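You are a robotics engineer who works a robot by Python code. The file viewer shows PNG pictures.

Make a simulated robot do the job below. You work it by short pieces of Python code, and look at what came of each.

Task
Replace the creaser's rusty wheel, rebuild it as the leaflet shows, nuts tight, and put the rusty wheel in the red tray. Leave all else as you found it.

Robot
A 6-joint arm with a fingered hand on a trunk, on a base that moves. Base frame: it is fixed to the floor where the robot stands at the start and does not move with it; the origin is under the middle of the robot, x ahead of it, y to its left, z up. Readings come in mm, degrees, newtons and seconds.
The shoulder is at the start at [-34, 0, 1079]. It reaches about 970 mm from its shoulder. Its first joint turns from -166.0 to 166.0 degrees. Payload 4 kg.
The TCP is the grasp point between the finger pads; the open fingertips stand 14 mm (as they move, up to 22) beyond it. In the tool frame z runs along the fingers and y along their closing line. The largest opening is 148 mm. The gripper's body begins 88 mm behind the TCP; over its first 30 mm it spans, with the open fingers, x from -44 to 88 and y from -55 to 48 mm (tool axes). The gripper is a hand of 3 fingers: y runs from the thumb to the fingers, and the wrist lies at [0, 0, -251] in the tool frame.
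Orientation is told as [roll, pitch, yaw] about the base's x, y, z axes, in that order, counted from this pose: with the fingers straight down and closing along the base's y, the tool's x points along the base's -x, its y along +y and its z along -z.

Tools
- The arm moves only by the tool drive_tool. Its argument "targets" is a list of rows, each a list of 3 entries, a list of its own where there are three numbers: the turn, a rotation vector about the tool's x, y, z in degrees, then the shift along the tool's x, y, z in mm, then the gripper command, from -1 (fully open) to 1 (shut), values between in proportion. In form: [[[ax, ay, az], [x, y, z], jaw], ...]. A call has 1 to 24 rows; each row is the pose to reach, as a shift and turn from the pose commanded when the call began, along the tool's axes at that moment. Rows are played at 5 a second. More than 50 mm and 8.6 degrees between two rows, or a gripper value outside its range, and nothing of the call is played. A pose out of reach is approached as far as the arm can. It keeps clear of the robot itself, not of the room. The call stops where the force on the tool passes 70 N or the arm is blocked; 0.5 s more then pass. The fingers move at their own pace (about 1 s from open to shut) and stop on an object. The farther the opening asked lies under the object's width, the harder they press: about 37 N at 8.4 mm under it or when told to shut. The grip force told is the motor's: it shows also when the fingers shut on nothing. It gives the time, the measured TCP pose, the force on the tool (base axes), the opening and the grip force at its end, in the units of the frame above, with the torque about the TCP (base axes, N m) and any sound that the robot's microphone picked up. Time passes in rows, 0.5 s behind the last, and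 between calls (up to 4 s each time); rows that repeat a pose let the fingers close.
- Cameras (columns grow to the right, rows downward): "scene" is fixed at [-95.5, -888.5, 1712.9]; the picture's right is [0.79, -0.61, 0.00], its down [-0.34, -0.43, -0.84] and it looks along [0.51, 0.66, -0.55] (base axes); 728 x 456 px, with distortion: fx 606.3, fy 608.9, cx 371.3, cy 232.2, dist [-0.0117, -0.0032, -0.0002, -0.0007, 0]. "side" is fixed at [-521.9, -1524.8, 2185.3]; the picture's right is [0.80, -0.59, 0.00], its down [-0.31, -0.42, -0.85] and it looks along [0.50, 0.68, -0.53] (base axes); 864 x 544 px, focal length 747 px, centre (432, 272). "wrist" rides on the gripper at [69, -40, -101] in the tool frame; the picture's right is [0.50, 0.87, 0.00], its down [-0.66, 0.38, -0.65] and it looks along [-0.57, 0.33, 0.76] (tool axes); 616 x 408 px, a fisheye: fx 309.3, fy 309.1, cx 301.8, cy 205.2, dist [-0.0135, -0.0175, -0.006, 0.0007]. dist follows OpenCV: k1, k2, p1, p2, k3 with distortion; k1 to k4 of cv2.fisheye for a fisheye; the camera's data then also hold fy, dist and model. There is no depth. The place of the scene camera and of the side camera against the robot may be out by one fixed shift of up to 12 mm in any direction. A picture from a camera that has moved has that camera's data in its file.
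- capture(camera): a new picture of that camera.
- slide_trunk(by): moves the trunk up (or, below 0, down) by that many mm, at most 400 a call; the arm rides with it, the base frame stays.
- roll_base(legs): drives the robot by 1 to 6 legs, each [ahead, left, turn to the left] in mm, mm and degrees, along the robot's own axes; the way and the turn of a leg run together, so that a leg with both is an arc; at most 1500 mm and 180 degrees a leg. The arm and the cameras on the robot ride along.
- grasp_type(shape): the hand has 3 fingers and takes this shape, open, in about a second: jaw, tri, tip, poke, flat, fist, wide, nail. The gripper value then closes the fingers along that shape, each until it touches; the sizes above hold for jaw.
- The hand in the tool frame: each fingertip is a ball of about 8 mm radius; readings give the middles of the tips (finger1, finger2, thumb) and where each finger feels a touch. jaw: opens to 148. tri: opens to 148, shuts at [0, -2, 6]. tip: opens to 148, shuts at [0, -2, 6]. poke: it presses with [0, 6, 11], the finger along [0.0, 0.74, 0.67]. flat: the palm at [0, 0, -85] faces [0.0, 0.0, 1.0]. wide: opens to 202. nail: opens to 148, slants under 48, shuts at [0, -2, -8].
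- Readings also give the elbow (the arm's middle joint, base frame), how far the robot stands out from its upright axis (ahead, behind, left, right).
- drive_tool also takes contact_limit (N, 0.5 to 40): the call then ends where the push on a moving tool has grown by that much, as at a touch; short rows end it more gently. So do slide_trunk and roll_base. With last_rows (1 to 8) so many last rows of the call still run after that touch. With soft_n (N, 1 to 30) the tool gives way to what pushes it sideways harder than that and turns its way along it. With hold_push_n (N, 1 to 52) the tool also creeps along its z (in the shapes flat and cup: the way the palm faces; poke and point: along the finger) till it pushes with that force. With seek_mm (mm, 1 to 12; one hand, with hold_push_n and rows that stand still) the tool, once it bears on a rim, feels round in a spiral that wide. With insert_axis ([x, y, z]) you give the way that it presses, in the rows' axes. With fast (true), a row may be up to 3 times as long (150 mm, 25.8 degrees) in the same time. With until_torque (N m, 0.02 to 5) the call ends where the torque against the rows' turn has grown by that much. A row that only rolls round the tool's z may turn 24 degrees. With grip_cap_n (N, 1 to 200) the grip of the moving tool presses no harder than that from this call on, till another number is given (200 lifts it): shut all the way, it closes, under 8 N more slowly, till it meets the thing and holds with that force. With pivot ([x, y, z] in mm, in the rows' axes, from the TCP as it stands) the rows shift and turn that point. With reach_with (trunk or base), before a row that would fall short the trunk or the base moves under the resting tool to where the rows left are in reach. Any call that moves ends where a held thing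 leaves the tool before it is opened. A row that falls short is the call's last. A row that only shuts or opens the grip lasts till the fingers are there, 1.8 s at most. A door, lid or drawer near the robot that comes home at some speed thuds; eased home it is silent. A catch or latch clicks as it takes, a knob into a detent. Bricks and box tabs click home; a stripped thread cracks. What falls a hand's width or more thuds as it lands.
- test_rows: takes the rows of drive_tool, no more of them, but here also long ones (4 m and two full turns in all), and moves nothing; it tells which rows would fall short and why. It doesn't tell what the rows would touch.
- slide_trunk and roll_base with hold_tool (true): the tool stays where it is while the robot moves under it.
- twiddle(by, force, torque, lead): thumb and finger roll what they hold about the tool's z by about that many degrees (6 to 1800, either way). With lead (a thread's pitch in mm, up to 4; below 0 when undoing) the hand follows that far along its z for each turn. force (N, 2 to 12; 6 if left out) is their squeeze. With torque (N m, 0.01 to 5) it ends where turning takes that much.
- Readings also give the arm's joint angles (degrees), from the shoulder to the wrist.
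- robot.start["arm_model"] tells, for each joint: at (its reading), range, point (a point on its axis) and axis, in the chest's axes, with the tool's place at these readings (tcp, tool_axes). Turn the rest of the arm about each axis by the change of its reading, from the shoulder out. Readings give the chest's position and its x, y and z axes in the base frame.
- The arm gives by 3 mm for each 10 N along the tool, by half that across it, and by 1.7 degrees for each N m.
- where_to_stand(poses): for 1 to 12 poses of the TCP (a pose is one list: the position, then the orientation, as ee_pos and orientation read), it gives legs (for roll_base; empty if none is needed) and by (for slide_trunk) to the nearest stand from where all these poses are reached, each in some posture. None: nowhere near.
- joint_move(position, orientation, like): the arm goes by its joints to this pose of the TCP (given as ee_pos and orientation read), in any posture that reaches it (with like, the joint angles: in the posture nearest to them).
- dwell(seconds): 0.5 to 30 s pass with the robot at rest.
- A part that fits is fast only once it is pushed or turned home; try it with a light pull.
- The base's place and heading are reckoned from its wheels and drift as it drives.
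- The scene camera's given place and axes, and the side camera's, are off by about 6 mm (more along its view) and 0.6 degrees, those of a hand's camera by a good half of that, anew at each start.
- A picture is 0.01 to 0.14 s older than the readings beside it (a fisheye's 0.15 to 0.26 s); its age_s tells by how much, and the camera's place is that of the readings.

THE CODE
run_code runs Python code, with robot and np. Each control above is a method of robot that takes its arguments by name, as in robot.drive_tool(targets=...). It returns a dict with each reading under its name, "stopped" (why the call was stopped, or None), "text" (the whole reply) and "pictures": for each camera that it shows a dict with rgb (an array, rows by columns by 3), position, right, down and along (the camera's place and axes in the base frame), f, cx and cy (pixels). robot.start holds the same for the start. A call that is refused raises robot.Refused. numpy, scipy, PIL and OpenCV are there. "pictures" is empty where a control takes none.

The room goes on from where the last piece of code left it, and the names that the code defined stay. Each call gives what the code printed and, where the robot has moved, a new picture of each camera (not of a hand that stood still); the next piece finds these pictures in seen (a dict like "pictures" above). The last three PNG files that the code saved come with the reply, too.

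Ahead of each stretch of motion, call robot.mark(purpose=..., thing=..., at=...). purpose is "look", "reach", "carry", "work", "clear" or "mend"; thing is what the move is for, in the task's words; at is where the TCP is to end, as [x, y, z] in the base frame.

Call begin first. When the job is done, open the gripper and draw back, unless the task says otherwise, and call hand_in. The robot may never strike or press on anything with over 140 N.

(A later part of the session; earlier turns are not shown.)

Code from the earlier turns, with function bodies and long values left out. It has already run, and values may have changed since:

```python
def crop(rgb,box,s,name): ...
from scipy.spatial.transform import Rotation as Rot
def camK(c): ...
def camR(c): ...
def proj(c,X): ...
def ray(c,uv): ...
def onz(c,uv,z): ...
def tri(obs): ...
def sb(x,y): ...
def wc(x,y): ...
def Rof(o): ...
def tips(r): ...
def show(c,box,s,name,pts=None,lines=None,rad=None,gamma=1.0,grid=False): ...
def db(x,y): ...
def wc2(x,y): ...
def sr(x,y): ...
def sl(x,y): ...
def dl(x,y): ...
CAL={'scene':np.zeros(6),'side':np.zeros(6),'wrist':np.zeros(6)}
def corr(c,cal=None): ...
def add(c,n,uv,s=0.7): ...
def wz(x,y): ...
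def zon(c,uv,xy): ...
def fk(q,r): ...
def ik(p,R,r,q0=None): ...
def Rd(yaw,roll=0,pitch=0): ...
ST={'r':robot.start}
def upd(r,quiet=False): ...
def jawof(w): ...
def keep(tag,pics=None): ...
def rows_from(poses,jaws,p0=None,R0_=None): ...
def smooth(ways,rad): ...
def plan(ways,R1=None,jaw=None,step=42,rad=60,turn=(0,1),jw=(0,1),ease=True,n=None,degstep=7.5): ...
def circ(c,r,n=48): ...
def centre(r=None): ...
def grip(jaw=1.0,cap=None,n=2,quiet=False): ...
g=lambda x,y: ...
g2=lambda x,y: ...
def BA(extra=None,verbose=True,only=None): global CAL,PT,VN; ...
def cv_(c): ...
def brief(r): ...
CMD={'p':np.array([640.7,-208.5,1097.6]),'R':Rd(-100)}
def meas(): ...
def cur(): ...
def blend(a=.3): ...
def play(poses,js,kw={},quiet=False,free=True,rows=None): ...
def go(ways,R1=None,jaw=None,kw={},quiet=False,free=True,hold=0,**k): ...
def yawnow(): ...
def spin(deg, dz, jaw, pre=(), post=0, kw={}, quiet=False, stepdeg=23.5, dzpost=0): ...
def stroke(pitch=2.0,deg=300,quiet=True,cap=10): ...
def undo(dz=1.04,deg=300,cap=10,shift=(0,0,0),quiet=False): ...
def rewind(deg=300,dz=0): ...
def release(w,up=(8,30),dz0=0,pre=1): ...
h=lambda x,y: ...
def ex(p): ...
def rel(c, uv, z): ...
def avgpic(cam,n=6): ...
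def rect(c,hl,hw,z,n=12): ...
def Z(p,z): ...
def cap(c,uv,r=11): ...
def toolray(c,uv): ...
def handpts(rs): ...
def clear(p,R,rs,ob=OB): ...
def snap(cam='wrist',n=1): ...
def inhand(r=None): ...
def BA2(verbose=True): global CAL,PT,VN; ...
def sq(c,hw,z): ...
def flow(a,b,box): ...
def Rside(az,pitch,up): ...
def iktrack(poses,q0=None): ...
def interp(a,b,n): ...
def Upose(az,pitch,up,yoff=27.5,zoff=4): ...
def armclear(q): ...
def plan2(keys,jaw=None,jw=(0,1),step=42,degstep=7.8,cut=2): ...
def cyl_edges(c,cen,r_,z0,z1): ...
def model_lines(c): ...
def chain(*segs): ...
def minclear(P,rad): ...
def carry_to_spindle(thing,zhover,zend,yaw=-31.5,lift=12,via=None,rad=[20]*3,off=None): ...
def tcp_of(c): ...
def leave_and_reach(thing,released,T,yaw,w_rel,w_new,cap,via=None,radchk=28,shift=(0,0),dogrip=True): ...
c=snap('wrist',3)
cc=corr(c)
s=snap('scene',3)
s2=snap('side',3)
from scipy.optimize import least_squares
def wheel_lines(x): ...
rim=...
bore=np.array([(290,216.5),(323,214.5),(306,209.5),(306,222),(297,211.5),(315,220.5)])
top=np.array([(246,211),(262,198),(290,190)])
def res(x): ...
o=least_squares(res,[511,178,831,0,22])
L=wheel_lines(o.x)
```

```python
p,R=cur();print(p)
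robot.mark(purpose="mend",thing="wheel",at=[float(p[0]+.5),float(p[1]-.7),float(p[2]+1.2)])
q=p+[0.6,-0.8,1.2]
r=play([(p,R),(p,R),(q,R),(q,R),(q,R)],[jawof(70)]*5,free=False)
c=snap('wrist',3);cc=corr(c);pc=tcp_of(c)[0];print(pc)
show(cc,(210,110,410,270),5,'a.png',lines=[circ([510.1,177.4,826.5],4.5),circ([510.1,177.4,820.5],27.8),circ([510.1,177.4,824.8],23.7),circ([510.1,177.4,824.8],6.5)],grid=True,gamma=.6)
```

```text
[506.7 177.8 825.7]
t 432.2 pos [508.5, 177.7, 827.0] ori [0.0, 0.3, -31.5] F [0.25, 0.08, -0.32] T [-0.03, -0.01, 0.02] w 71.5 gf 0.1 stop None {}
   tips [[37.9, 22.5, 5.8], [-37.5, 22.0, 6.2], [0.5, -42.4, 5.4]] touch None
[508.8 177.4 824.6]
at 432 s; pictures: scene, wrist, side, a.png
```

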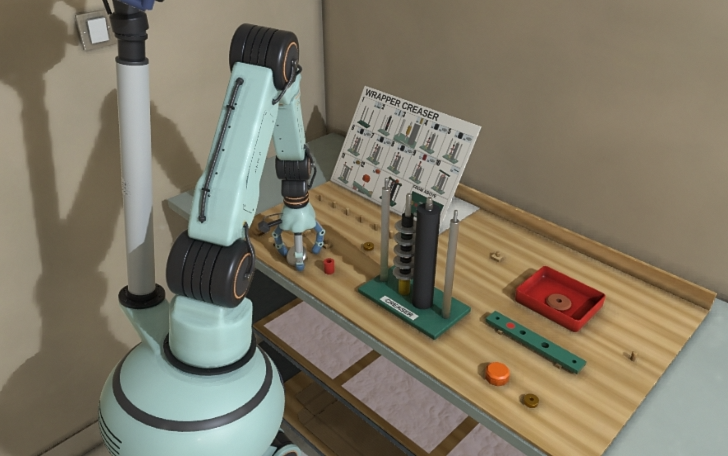

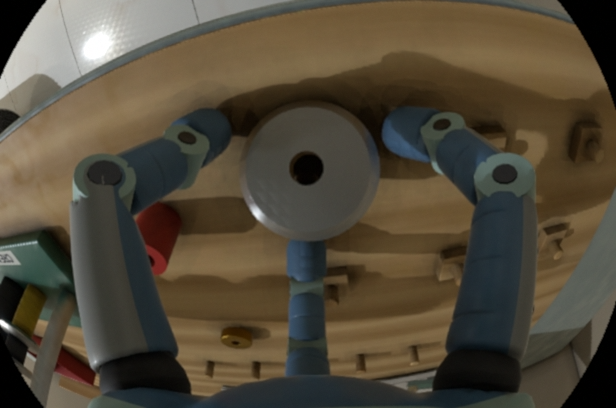

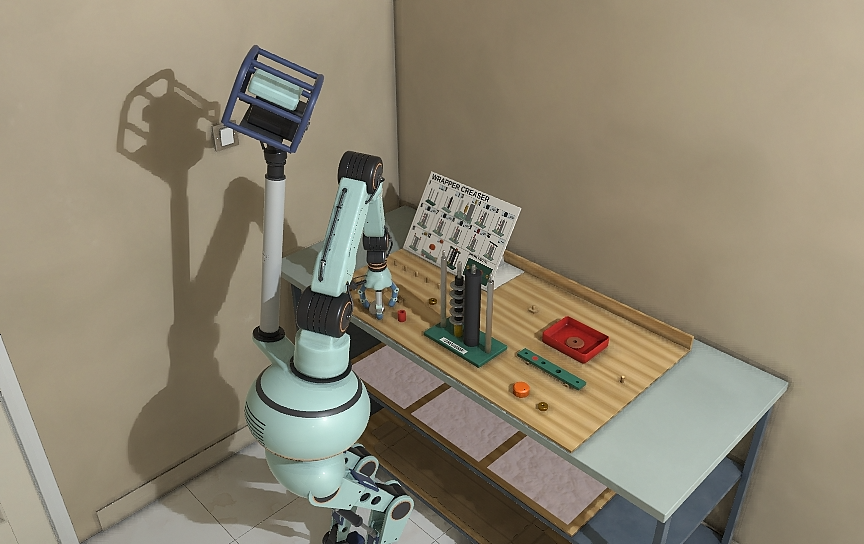

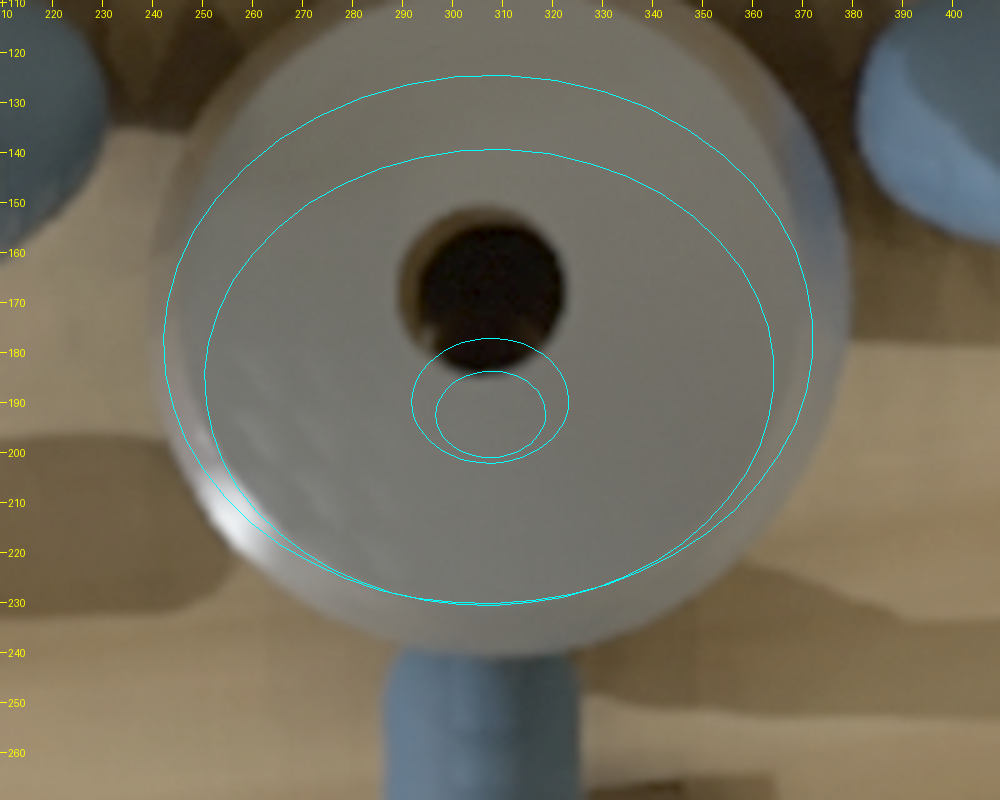

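```python
show(cc,(210,80,410,260),5,'a.png',grid=True,gamma=.6)
s=snap('scene',3);show(corr(s),(270,215,335,280),14,'b.png',lines=[circ([510.1,177.4,826.5],4.5)],grid=True)
```

```text
at 432 s; pictures: a.png, b.png
```

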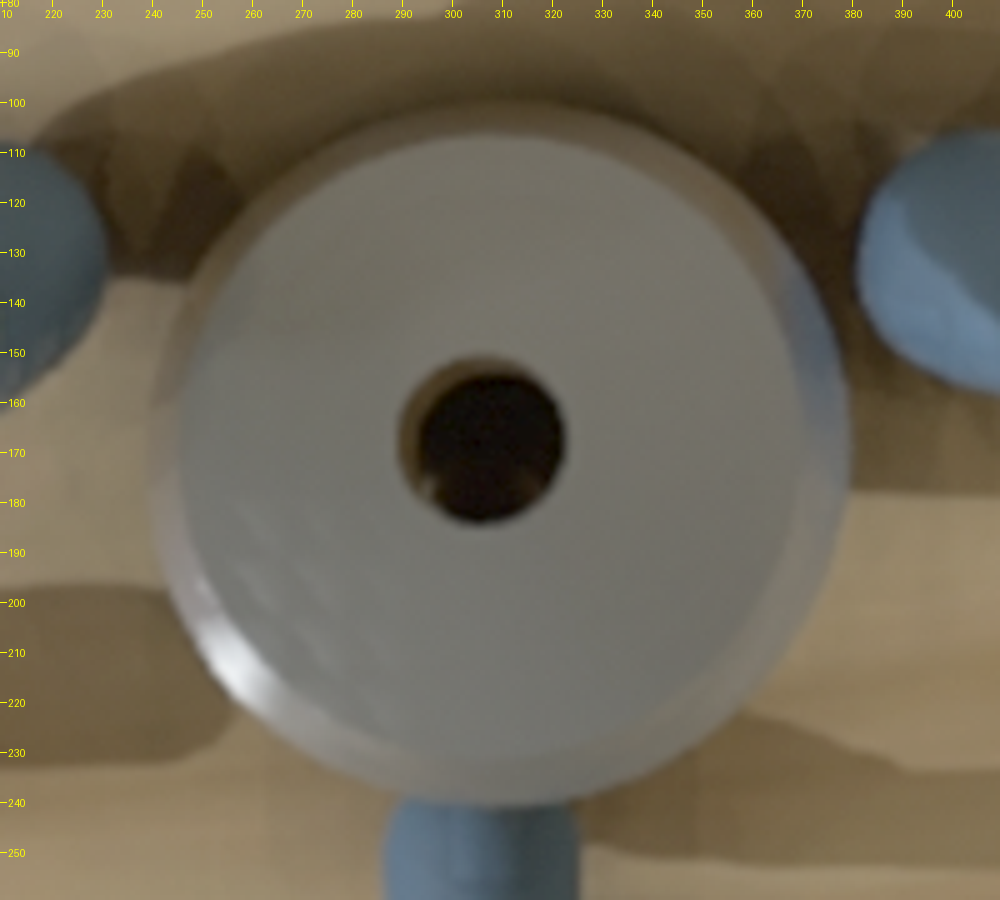

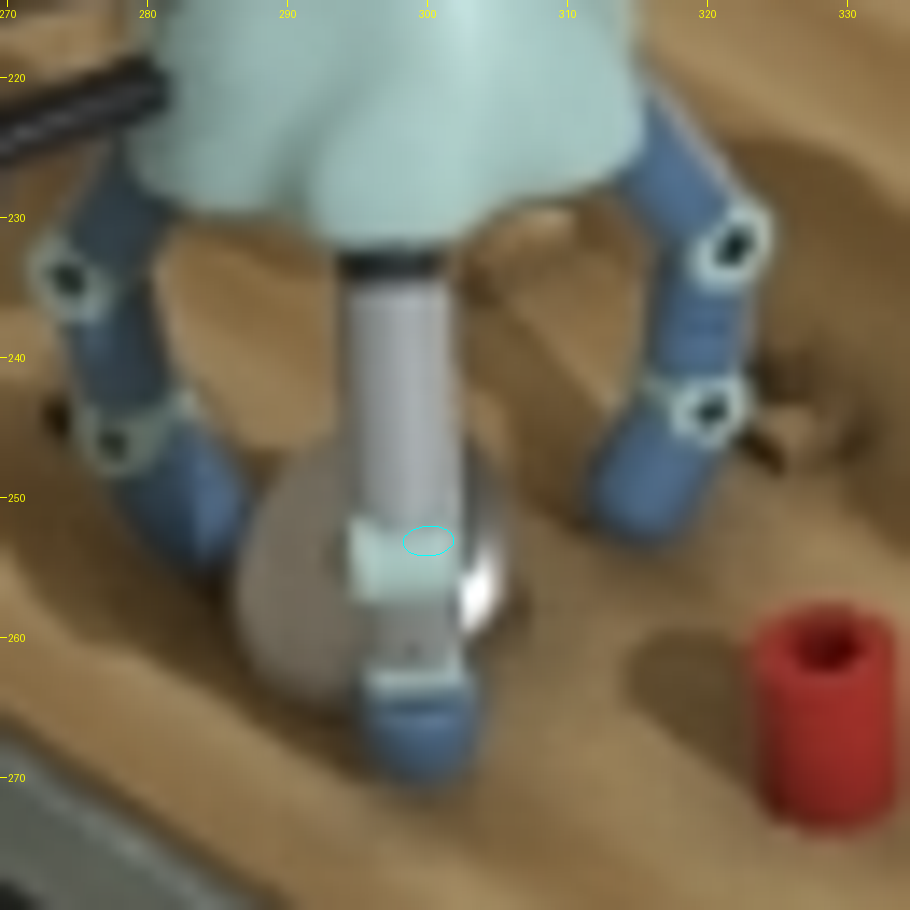

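```python
def dist2(P,u):
    a=u[:-1];b=u[1:];out=[]
    for q in P:
        t=np.clip(((q-a)*(b-a)).sum(1)/((b-a)**2).sum(1),0,1);out.append(np.linalg.norm(a+t[:,None]*(b-a)-q,axis=1).min())
    return np.array(out)
rim=np.array([(310,99.5),(345,108),(368,130),(379.5,168),(372,203),(352,227),(310,240.5),(275,232),(251,211),(239,172),(246,138),(270,112)])
top=np.array([(308,106.5),(340,114),(360,133),(369,165),(245.5,168),(253,138),(275,116),(300,231)])
bore=np.array([(289,167.5),(322.5,167.5),(306,150.7),(306,184.3)])
boreb=np.array([(293.3,168),(308,154.2),(298,158.5)])
def res(x):
    U=[proj(cc,l) for l in wheel_lines(x)]
    return np.r_[dist2(rim,U[0]),dist2(top,U[1]),dist2(bore,U[2]),dist2(boreb,U[3])]
for x0 in ([500,177,828,0,-35],[500,177,828,8,-30],[500,177,828,-8,-40]):
    o=least_squares(res,x0);print(o.x,np.abs(o.fun).max(),o.cost)
L=wheel_lines(o.x);print('bore bottom centre',L[3].mean(0),'lowest',L[4][L[4][:,2].argmin()],L[0][L[0][:,2].argmin()],'highest rim',L[0][L[0][:,2].argmax()])
show(cc,(210,80,410,260),5,'a.png',lines=list(L[:4]),grid=True,gamma=.6)
show(corr(s),(270,215,335,280),14,'b.png',lines=list(L[:2]),grid=True)
WT=o.x.copy()
```

```text
[497.7 177.5 827.3   9.  -39.2] 1.0088604053125516 3.7186555421498557
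[497.7 177.5 827.3   9.  -39.2] 1.008859649258076 3.718655542146972
[497.7 177.5 827.3   9.  -39.2] 1.0088581305681976 3.71865554215766
bore bottom centre [500.5 178.1 824.1] lowest [482.8 173.9 808.7] [477.1 172.6 809.4] highest rim [518.6 181.5 845.3]
at 432 s; pictures: a.png, b.png
```

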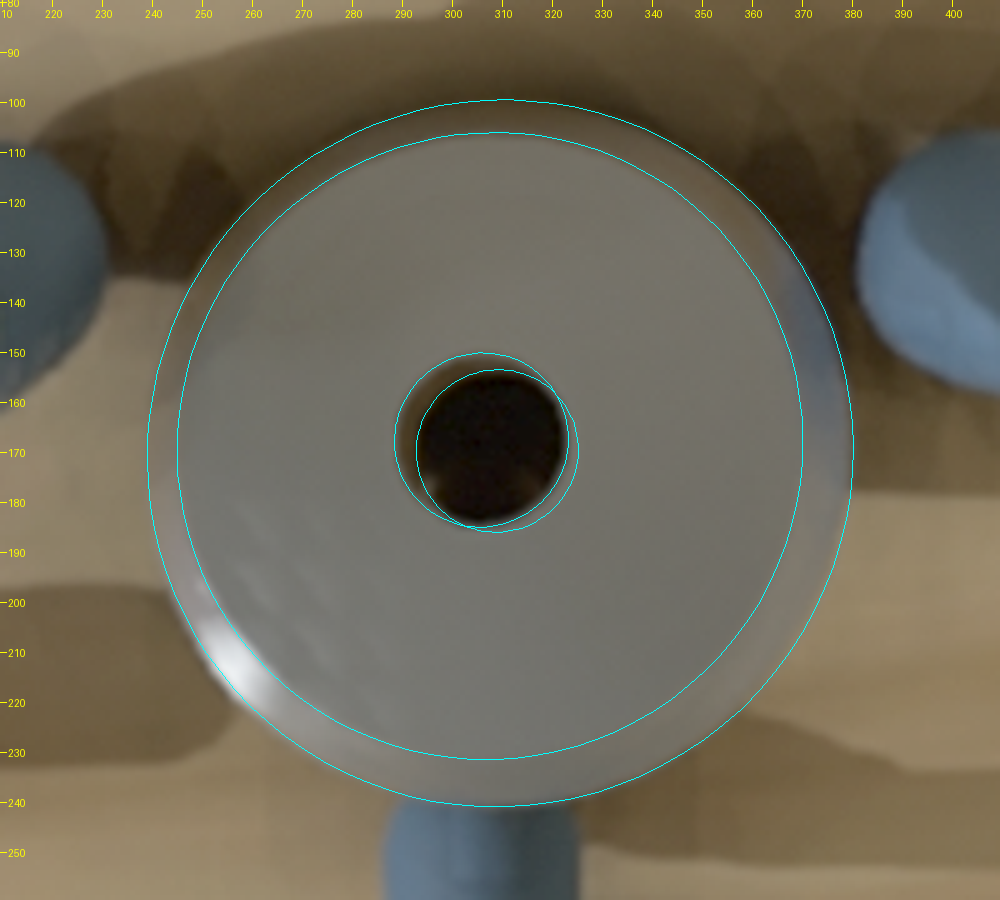

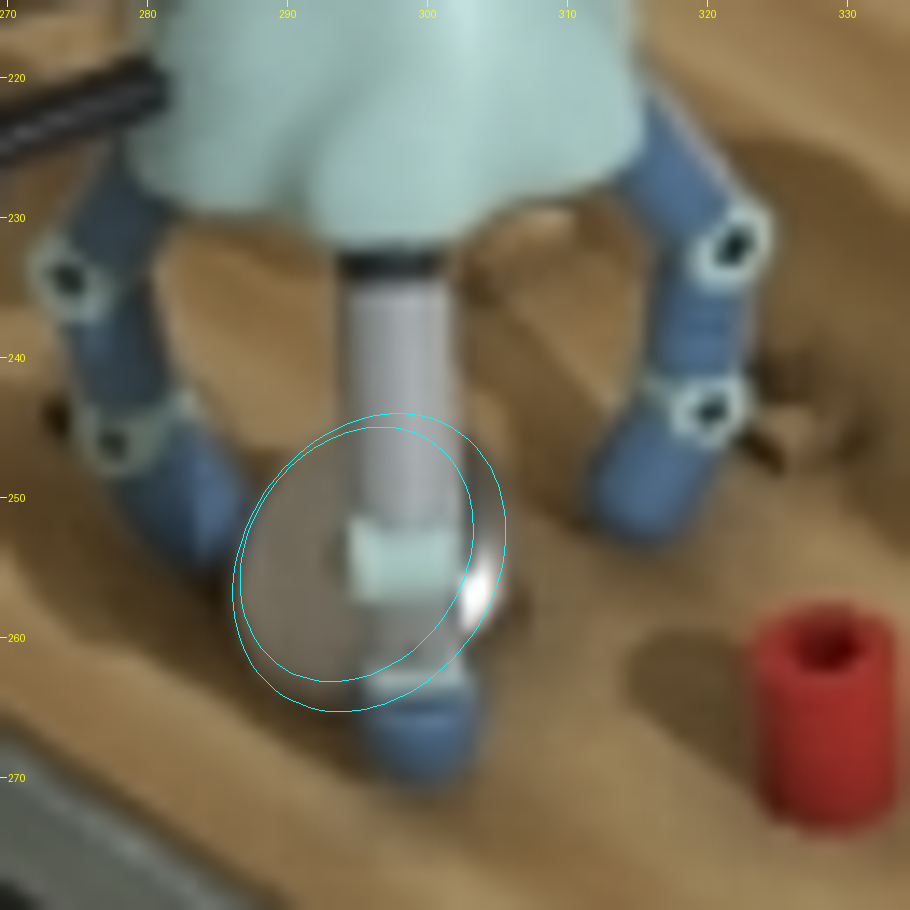

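```python
def grip_pose(x,off,dz=5.7):
    Rw=Rot.from_rotvec([x[3],x[4],0],degrees=True).as_matrix();n=Rw[:,2]
    up=np.array([0,0,1.])-n*n[2];up/=np.linalg.norm(up)
    tz=-n;f2=up;side=np.cross(tz,f2)
    # tool dir of finger2 = (-.866,.5); side = tz x f2 = (-.5,-.866)
    tx=-.8660254*f2-.5*side;ty=.5*f2-.8660254*side
    R=np.c_[tx,ty,tz]
    return x[:3]+n*dz+up*off,R,n,up
T,RT,n,up=grip_pose(WT,6)
print(T,n,up,np.linalg.det(RT))
for rr in (40,36,32):
    for d in ([.866,.5],[-.866,.5],[0,-1]):
        t=T+RT@np.r_[np.array(d)*rr,6];print(rr,t,round(np.linalg.norm(t-WT[:3]),1))
print('camera',T+RT@[69,-40,-101],'wrist',T+RT@[0,0,-251])
rows=rows_from([(cur()[0]+[0,0,30],cur()[1]),(T+n*25,RT),(T,RT)],[0,0,0])
t=robot.test_rows(targets=rows);print(t['text'])
```

```text
[498.6 177.7 835.6] [-0.6 -0.1  0.8] [0.7 0.2 0.6] 0.9999999934451601
40 [479.8 208.9 818.1] 37.4
40 [532.1 185.4 856.8] 46.0
40 [495.3 141.4 818.1] 37.4
36 [482.  205.9 819.3] 33.4
36 [529.2 184.7 854.2] 42.0
36 [496.  145.1 819.3] 33.4
32 [484.3 202.8 820.6] 29.5
32 [526.2 184.  851.6] 38.0
32 [496.7 148.8 820.6] 29.5
camera [375.7 149.3 861.1] wrist [ 340.6  141.4 1027.1]
would fall short: row 2, 3 (row 2: joint 3 at its end (1 is at the shoulder); short by 5.0 mm and 8.0 degrees; the last pose is in reach with the trunk moved by 50.0 mm; with reach_with the robot looks for a place from which the rows are in reach)
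fingertips at the last pose, as now bent (base frame): [[478.0, 212.0, 817.0], [536.0, 186.0, 859.0], [495.0, 139.0, 817.0]]
at 432 s; pictures: scene, wrist, side
```

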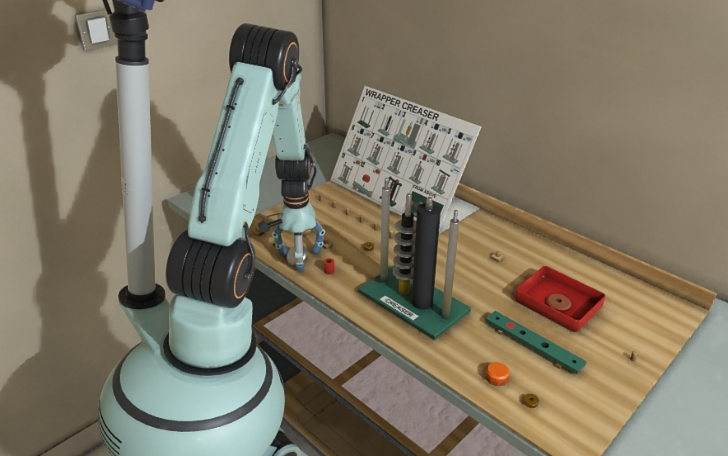

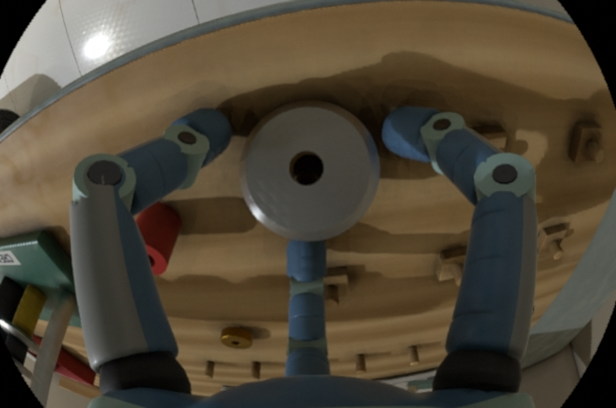

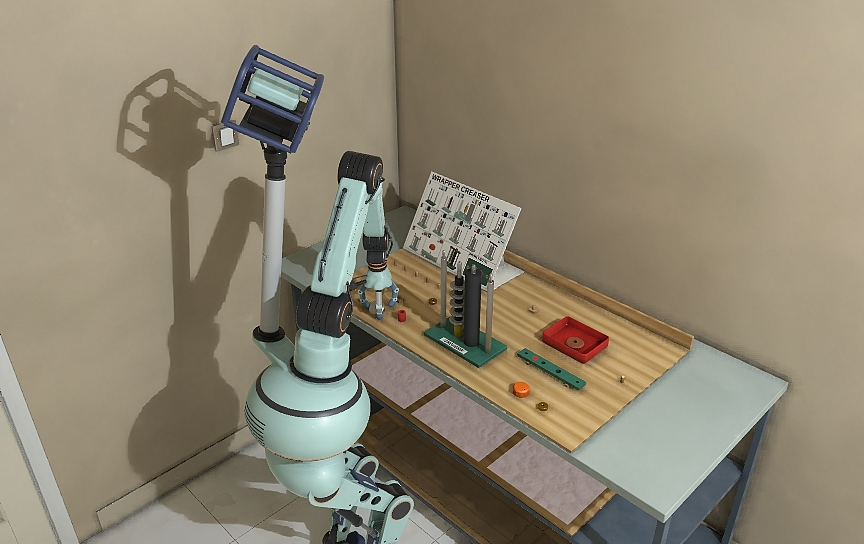

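```python
am=robot.start['arm_model']
print(am if len(str(am))<3000 else str(am)[:3000])
print(ST['r']['chest position'],ST['r']['chest axes'],ST['r']['joint angles'])
print(robot.start['chest position'],robot.start['chest axes'],robot.start.get('trunk travel left (down, up)'))
import copy
for dz in (0,50,70,85):
    rr=dict(ST['r']);rr['chest position']=list(np.array(rr['chest position'])+[0,0,dz])
    for s_ in (25,0):
        q,e=ik(T+n*s_,RT,rr,np.array(ST['r']['joint angles'],float));print(dz,s_,q,e)
def ori_of(R):
    R0=Rof([0,0,0]);return Rot.from_matrix(R@R0.T).as_euler('xyz',degrees=True)
print(ori_of(RT),np.abs(Rof(ori_of(RT))-RT).max())
print(robot.where_to_stand(poses=[list(T)+list(ori_of(RT)),list(T+n*25)+list(ori_of(RT))])['text'])
```

```text
{'at': [58.97, 3.95, 0.0, 99.38, 8.57, 71.91, -151.31], 'range': [[-164.0, 164.0], [-84.0, 118.0], [0.0, 0.0], [2.0, 147.0], [-164.0, 164.0], [-115.0, 115.0], [-172.0, 172.0]], 'point': [[30.0, 0.0, -167.5], [30.0, 0.0, 0.0], [34.0, -6.6, 112.1], [62.9, -54.6, 370.9], [122.8, -154.4, 382.4], [240.7, -350.3, 328.2], [252.3, -350.3, 259.1]], 'axis': [[0.0, 0.0, -1.0], [0.8569, 0.5154, 0.0], [0.0, 0.0, 0.0], [0.8569, 0.5154, 0.0], [0.5015, -0.8338, -0.2307], [0.8651, 0.4802, 0.1449], [0.1653, -0.0001, -0.9862]], 'slides': [False, False, False, False, False, False, False], 'tcp': [282.1, -350.3, 80.9], 'tool_axes': [[-0.9862, -0.0002, -0.1653], [-0.0001, 1.0, -0.0001], [0.1653, -0.0001, -0.9862]]}
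[160.9, -76.5, 1084.3] [[0.9862, 0.006, -0.1653], [-0.0061, 1.0, 0.0], [0.1653, 0.001, 0.9862]] [-38.5, 24.5, 0.0, 123.9, -13.7, 24.8, -7.6]
[-63.2, 0.6, 1084.6] [[0.9862, 0.0, -0.1653], [0.0, 1.0, 0.0], [0.1653, 0.0, 0.9862]] [-232.0, 85.0]
0 25 [ -56.8   23.1    0.   151.1 -129.8   45.7  111.4] 4.165727745747329e-12
0 0 [ -53.9   27.3    0.   148.6 -134.1   46.6  113.4] 4.272385526491261e-12
50 25 [ -55.3   34.4    0.   149.1 -137.3   52.1  120.4] 7.666822072477761e-13
50 0 [ -52.5   38.     0.   146.1 -140.3   52.7  120.8] 8.057751502947545e-10
70 25 [ -54.7   38.7    0.   148.  -139.5   54.5  123. ] 2.6772366632309055e-13
70 0 [-51.9  42.2   0.  144.8  37.8 -54.9 -57.1] 1.2360085479984205e-12
85 25 [-54.3  41.9   0.  146.9  39.2 -56.2 -55.4] 1.1561531013316286e-12
85 0 [-51.5  45.2   0.  143.7  36.7 -56.5 -55.8] 5.1594406044804836e-12
[ 22.9 -34.  -24.2] 3.0462479205795034e-09
legs: [[-75.0, 0.0, 0.0]]
by: 0.0
at 432 s; pictures: scene, wrist, side
```

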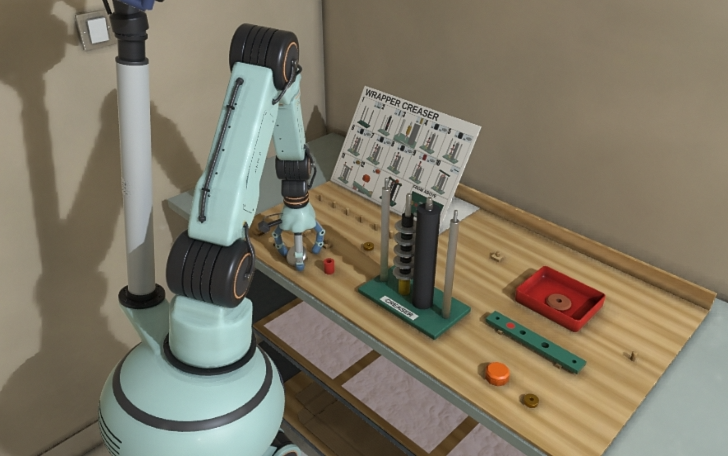

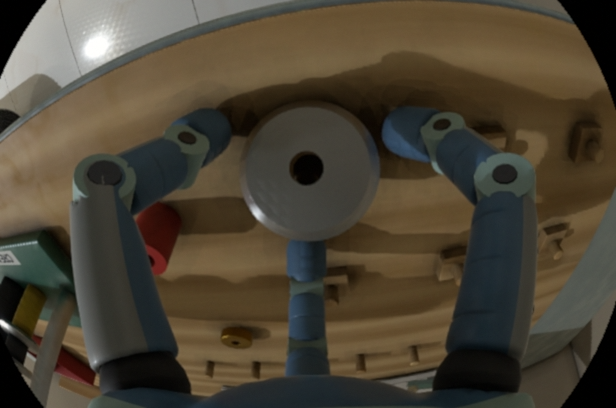

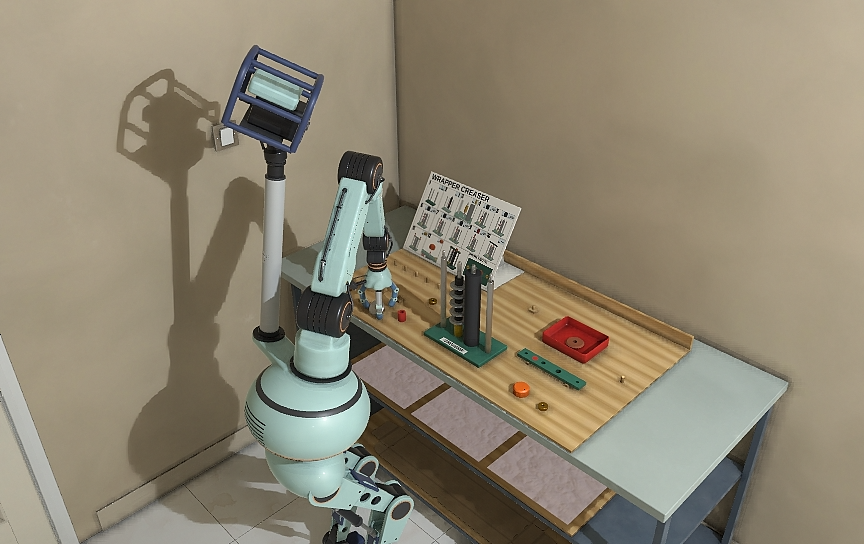

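```python
sc=corr(s)
for uv in [(255,259),(300,286),(360,325),(420,364),(500,415)]: print(uv,onz(sc,uv,806))
show(sc,(80,220,420,456),3,'a.png',grid=False,lines=[np.array([[x,y,806] for y in np.linspace(-300,300,20)]) for x in (400,450,500)])
```

```text
(255, 259) [420.9 249.5 806. ]
(300, 286) [453.4  89.7 806. ]
(360, 325) [ 485.5 -104.3  806. ]
(420, 364) [ 512.9 -270.6  806. ]
(500, 415) [ 545.5 -457.2  806. ]
at 432 s; pictures: a.png
```

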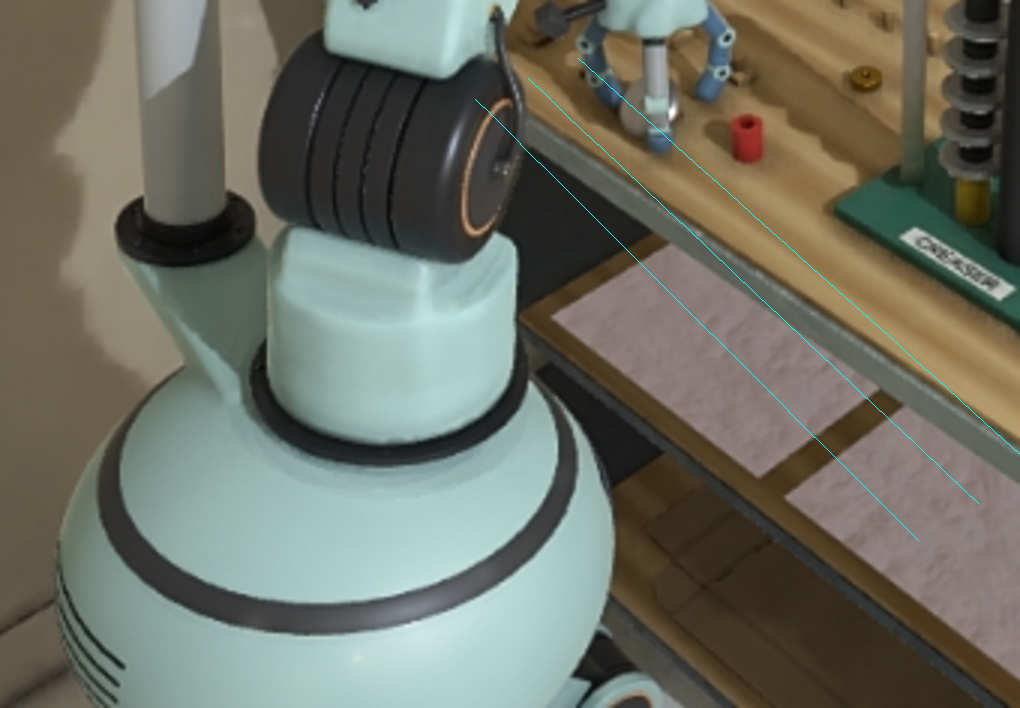

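```python
robot.mark(purpose="mend",thing="wheel",at=T.round(1).tolist())
p,R=cur()
r=robot.slide_trunk(by=80);upd(r);print(r['text'])
CMD['p']=p+[0,0,80];print(CMD['p'],meas()[0])
```

```text
t 433.8 pos [505.4, 178.3, 905.5] ori [-0.1, 0.0, -31.5] F [0.4, -0.2, -0.3] T [0.0, -0.04, -0.03] w 71.5 gf 0.0 stop None {}
   tips [[37.8, 21.8, 5.4], [-37.5, 22.0, 6.2], [0.5, -42.4, 5.4]] touch None
clock: 433.8
ee_pos: [505.4, 178.3, 905.5]
orientation: [-0.1, 0.0, -31.5]
force: [0.4, -0.2, -0.3]
torque: [0.0, -0.04, -0.03]
grip_width: 71.5
grip_force: 0.0
shape: jaw
fingertips: [[37.8, 21.8, 5.4], [-37.5, 22.0, 6.2], [0.5, -42.4, 5.4]]
joint angles: [-40.6, 27.8, 0.0, 127.7, -7.9, 21.4, -10.2]
elbow: [396.1, 62.4, 1460.6]
trunk travel left (down, up): [-312.0, 5.0]
robot x, y, heading: [223.6, -75.3, 0.4]
stands out: [360.0, 260.0, 369.0, 260.0]
chest position: [183.6, -75.6, 1166.9]
chest axes: [[0.997, 0.0061, -0.0773], [-0.0061, 1.0, -0.0002], [0.0773, 0.0006, 0.997]]
[507.3 177.  906.9] [505.4 178.3 905.5]
at 434 s; pictures: scene, wrist, side
```

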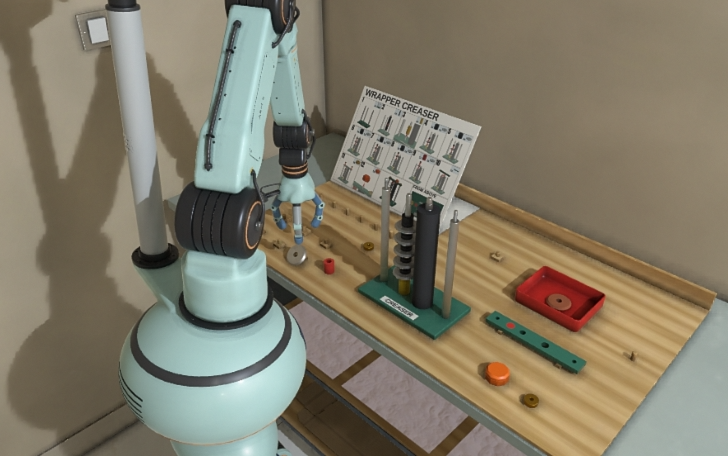

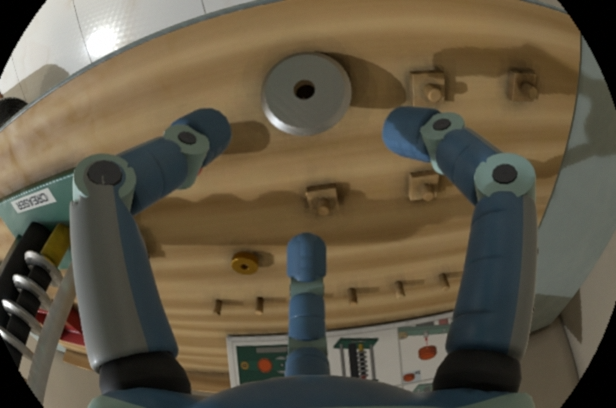

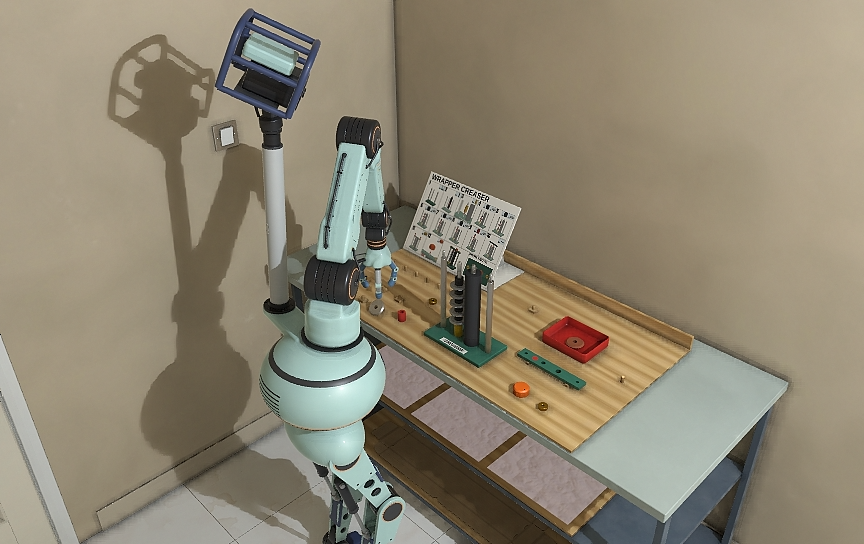

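```python
blend(.5)
c2=snap('wrist',3);cc2=corr(c2)
L=wheel_lines(WT)
show(cc2,(250,40,370,150),8,'a.png',lines=list(L[:4]),grid=True,gamma=.7)
s=snap('scene',3);show(corr(s),(275,235,320,275),18,'b.png',lines=list(L[:3]),grid=True)
p,R=cur()
def slerpR(Ra,Rb,t): return Rot.from_rotvec(t*Rot.from_matrix(Rb@Ra.T).as_rotvec()).as_matrix()@Ra
P,J=plan2([(np.array([500,177,862.]),slerpR(R,RT,.45)),(T+n*16,RT)],jawof(70),degstep=5)
print(len(P));print(iktrack(P+[(T,RT)]).round(1))
print(robot.test_rows(targets=rows_from(P+[(T,RT)],J+[J[-1]]))['text'])
```

```text
10
[[ -41.3   28.     0.   129.   -13.3   18.3   -5.1    0. ]
 [ -43.    28.8    0.   131.9  -32.    12.8   13.5    0. ]
 [ -44.9   30.2    0.   134.9  -72.7   10.2   54.4    0. ]
 [ -46.9   31.9    0.   137.6 -110.5   13.7   92.7    0. ]
 [ -49.1   33.8    0.   140.1 -127.6   20.4  110.6    0. ]
 [ -51.3   36.     0.   142.5 -135.1   28.1  119.2    0. ]
 [ -53.6   38.7    0.   144.5 -138.7   36.   124.3    0. ]
 [ -55.9   41.7    0.   146.1 -140.4   44.1  127.9    0. ]
 [ -58.1   45.     0.   147.3 -140.9   51.6  130.5    0. ]
 [ -59.2   46.9    0.   147.7 -140.9   55.2  131.7    0. ]
 [ -57.3   49.     0.   145.6 -142.5   55.6  131.3    0. ]]
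would fall short: row 10 (row 10: joint 3 at its end (1 is at the shoulder); short by 3.0 mm and 3.0 degrees; another posture of the arm reaches the last pose; with reach_with the robot looks for a place from which the rows are in reach)
fingertips at the last pose, as now bent (base frame): [[479.0, 211.0, 817.0], [537.0, 186.0, 860.0], [496.0, 138.0, 818.0]]
at 434 s; pictures: scene, wrist, side, a.png, b.png
```

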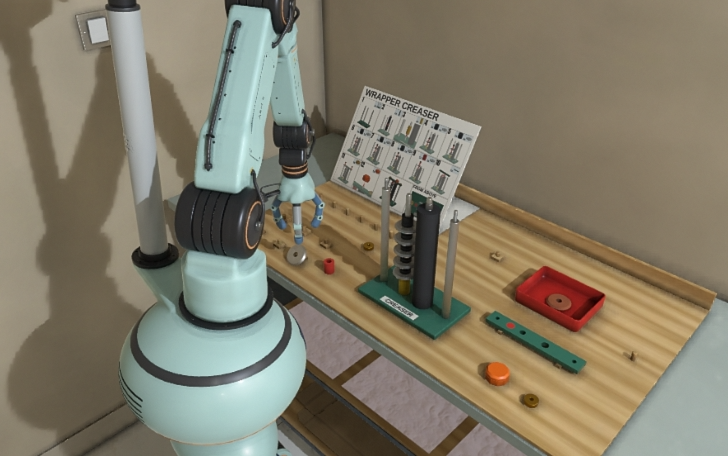

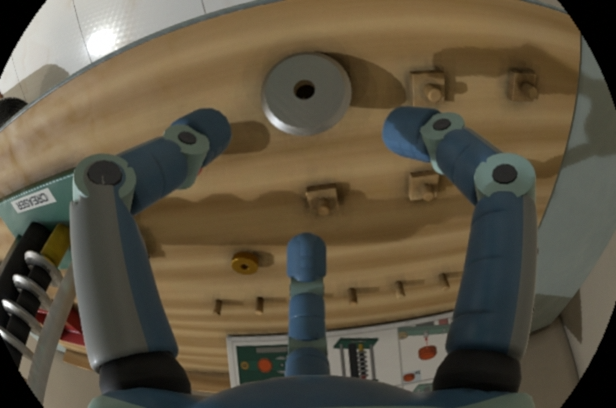

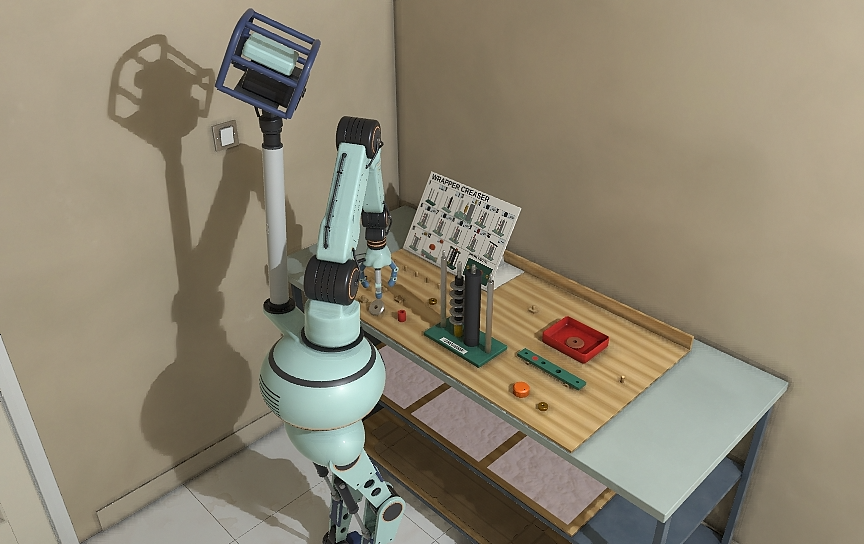

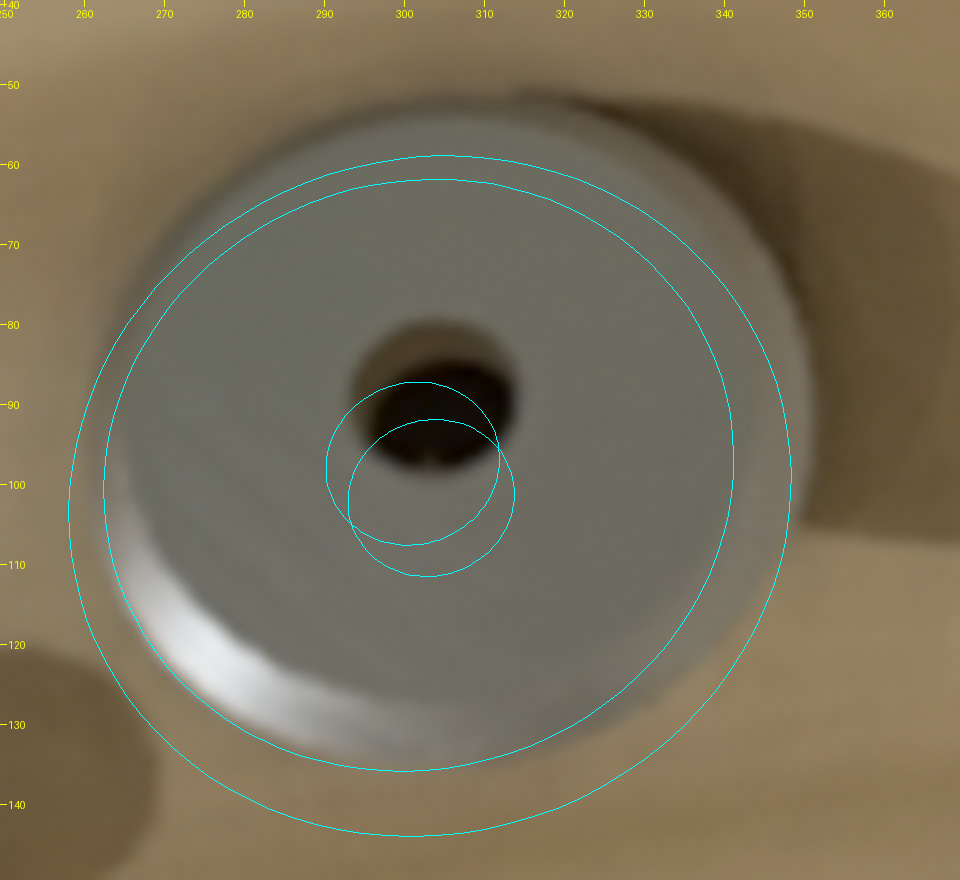

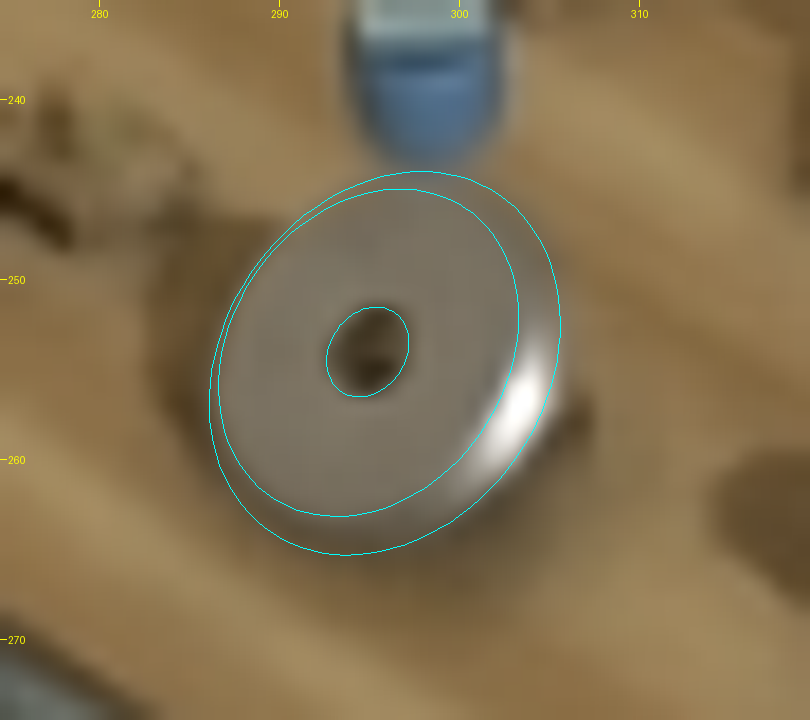

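```python
print(c2['position'],c2['along'],seen['wrist']['position'],seen['wrist']['along'],tcp_of(c2)[0])
Lm=[circ([595.1,190.5,826.5],4.5),circ([569.3,358,826.5],4.5),circ([676,114.3,819.5],13.5),circ([539.6,94.5,838.3],12.5)]+list(L[:1])
show(cc2,(100,20,600,330),2.6,'a.png',lines=Lm,gamma=.8)
show(cc,(100,60,600,370),2.6,'b.png',lines=Lm,gamma=.8)
```

```text
[ 427.   181.3 1004.5] [ 0.7 -0.  -0.8] [ 427.   181.3 1004.5] [ 0.7 -0.  -0.8] [506.7 179.1 903.5]
at 434 s; pictures: a.png, b.png
```

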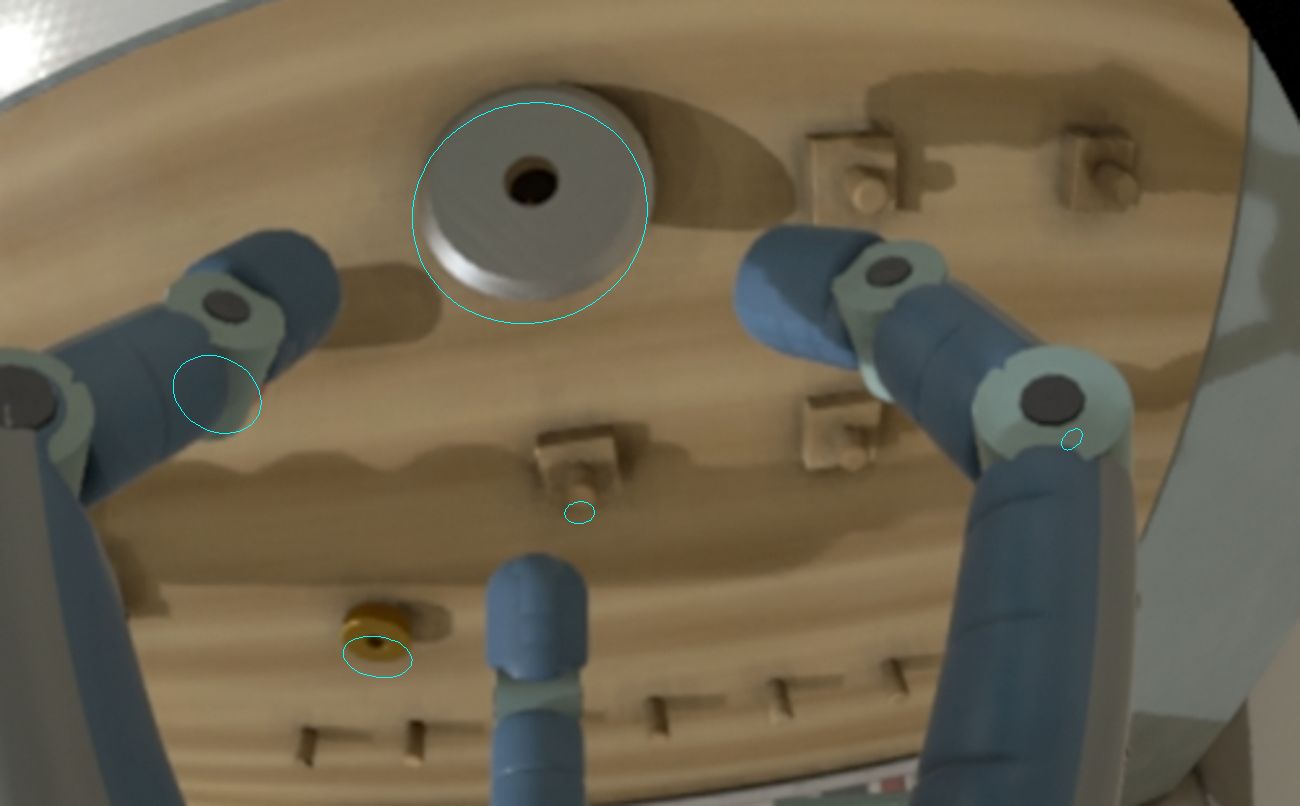

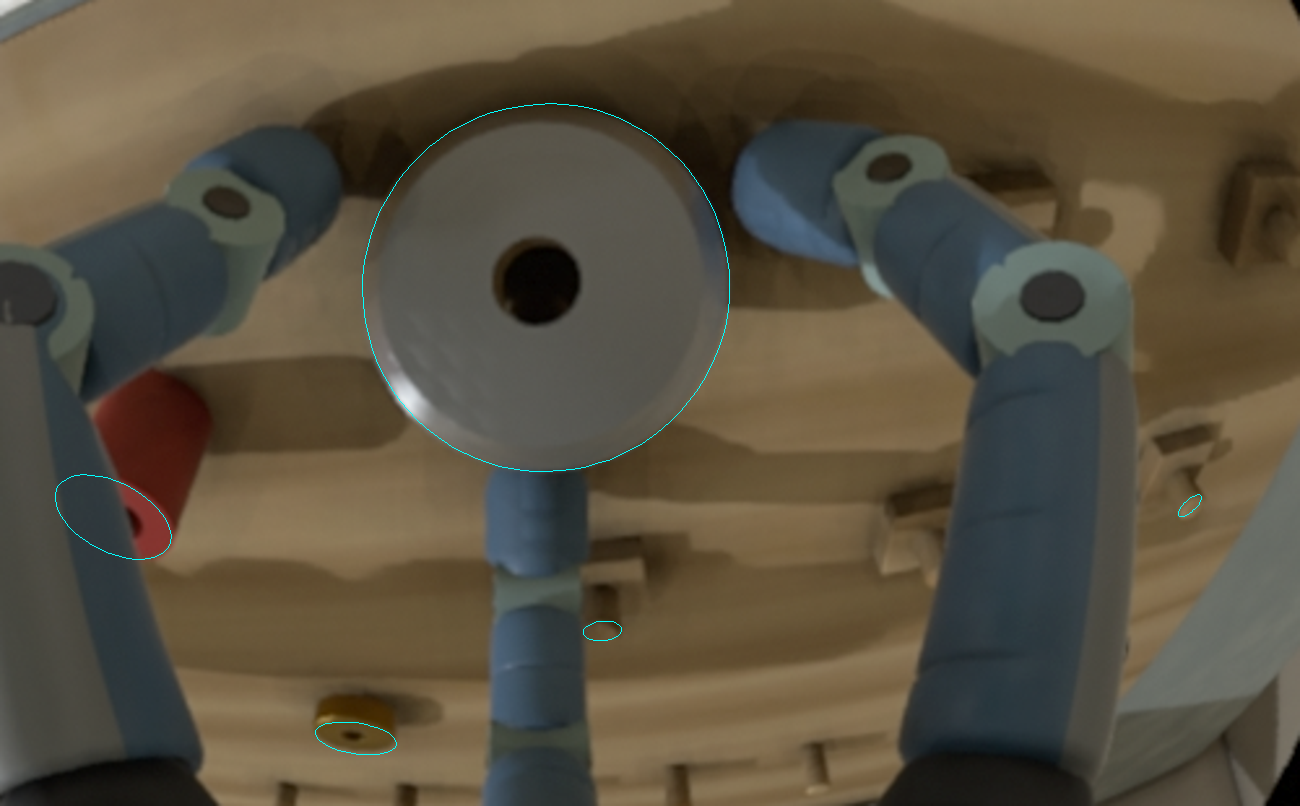

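```python
s2=snap('side',3)
show(corr(s),(255,165,345,265),9,'a.png',pts=tips(ST['r']),rad=8,grid=True)
show(corr(s2),(345,240,415,320),11,'b.png',pts=tips(ST['r']),rad=8,grid=True)
print(CAL)
r=robot.dwell(seconds=0.5);upd(r);print(r['text'])
c3=snap('wrist',2);print(c3['position'],c3['along'])
```

```text
{'scene': array([ -8.3, -10.6,  -6.6,   0.5,  -0.1,   0.3]), 'side': array([-1. , -3.1, -8.6, -0.1,  0.3, -0.2]), 'wrist': array([-2.2,  2. ,  1.5, -0.1,  0. , -0.2])}
t 434.3 pos [508.1, 176.5, 906.7] ori [-0.1, 0.0, -31.5] F [-0.28, -0.11, 0.09] T [0.0, 0.01, -0.01] w 71.5 gf 0.2 stop None {}
   tips [[37.8, 21.8, 5.4], [-37.5, 22.0, 6.2], [0.5, -42.4, 5.4]] touch None
clock: 434.3
ee_pos: [508.1, 176.5, 906.7]
orientation: [-0.1, 0.0, -31.5]
force: [0.6, 0.3, -0.2]
mean force: [-0.28, -0.11, 0.09]
torque: [0.0, 0.01, -0.01]
grip_width: 71.5
grip_force: 0.2
shape: jaw
fingertips: [[37.8, 21.8, 5.4], [-37.5, 22.0, 6.2], [0.5, -42.4, 5.4]]
joint angles: [-40.5, 27.7, 0.0, 127.6, -7.9, 21.5, -10.3]
elbow: [396.1, 61.9, 1465.4]
trunk travel left (down, up): [-312.0, 5.0]
robot x, y, heading: [223.5, -75.3, 0.4]
stands out: [361.0, 260.0, 369.0, 260.0]
chest position: [185.3, -74.9, 1166.5]
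chest axes: [[0.9969, 0.0061, -0.0782], [-0.0061, 1.0, 0.0], [0.0782, 0.0005, 0.9969]]
[ 428.3  180.8 1005.4] [ 0.7 -0.  -0.8]
at 434 s; pictures: scene, wrist, side, a.png, b.png
```

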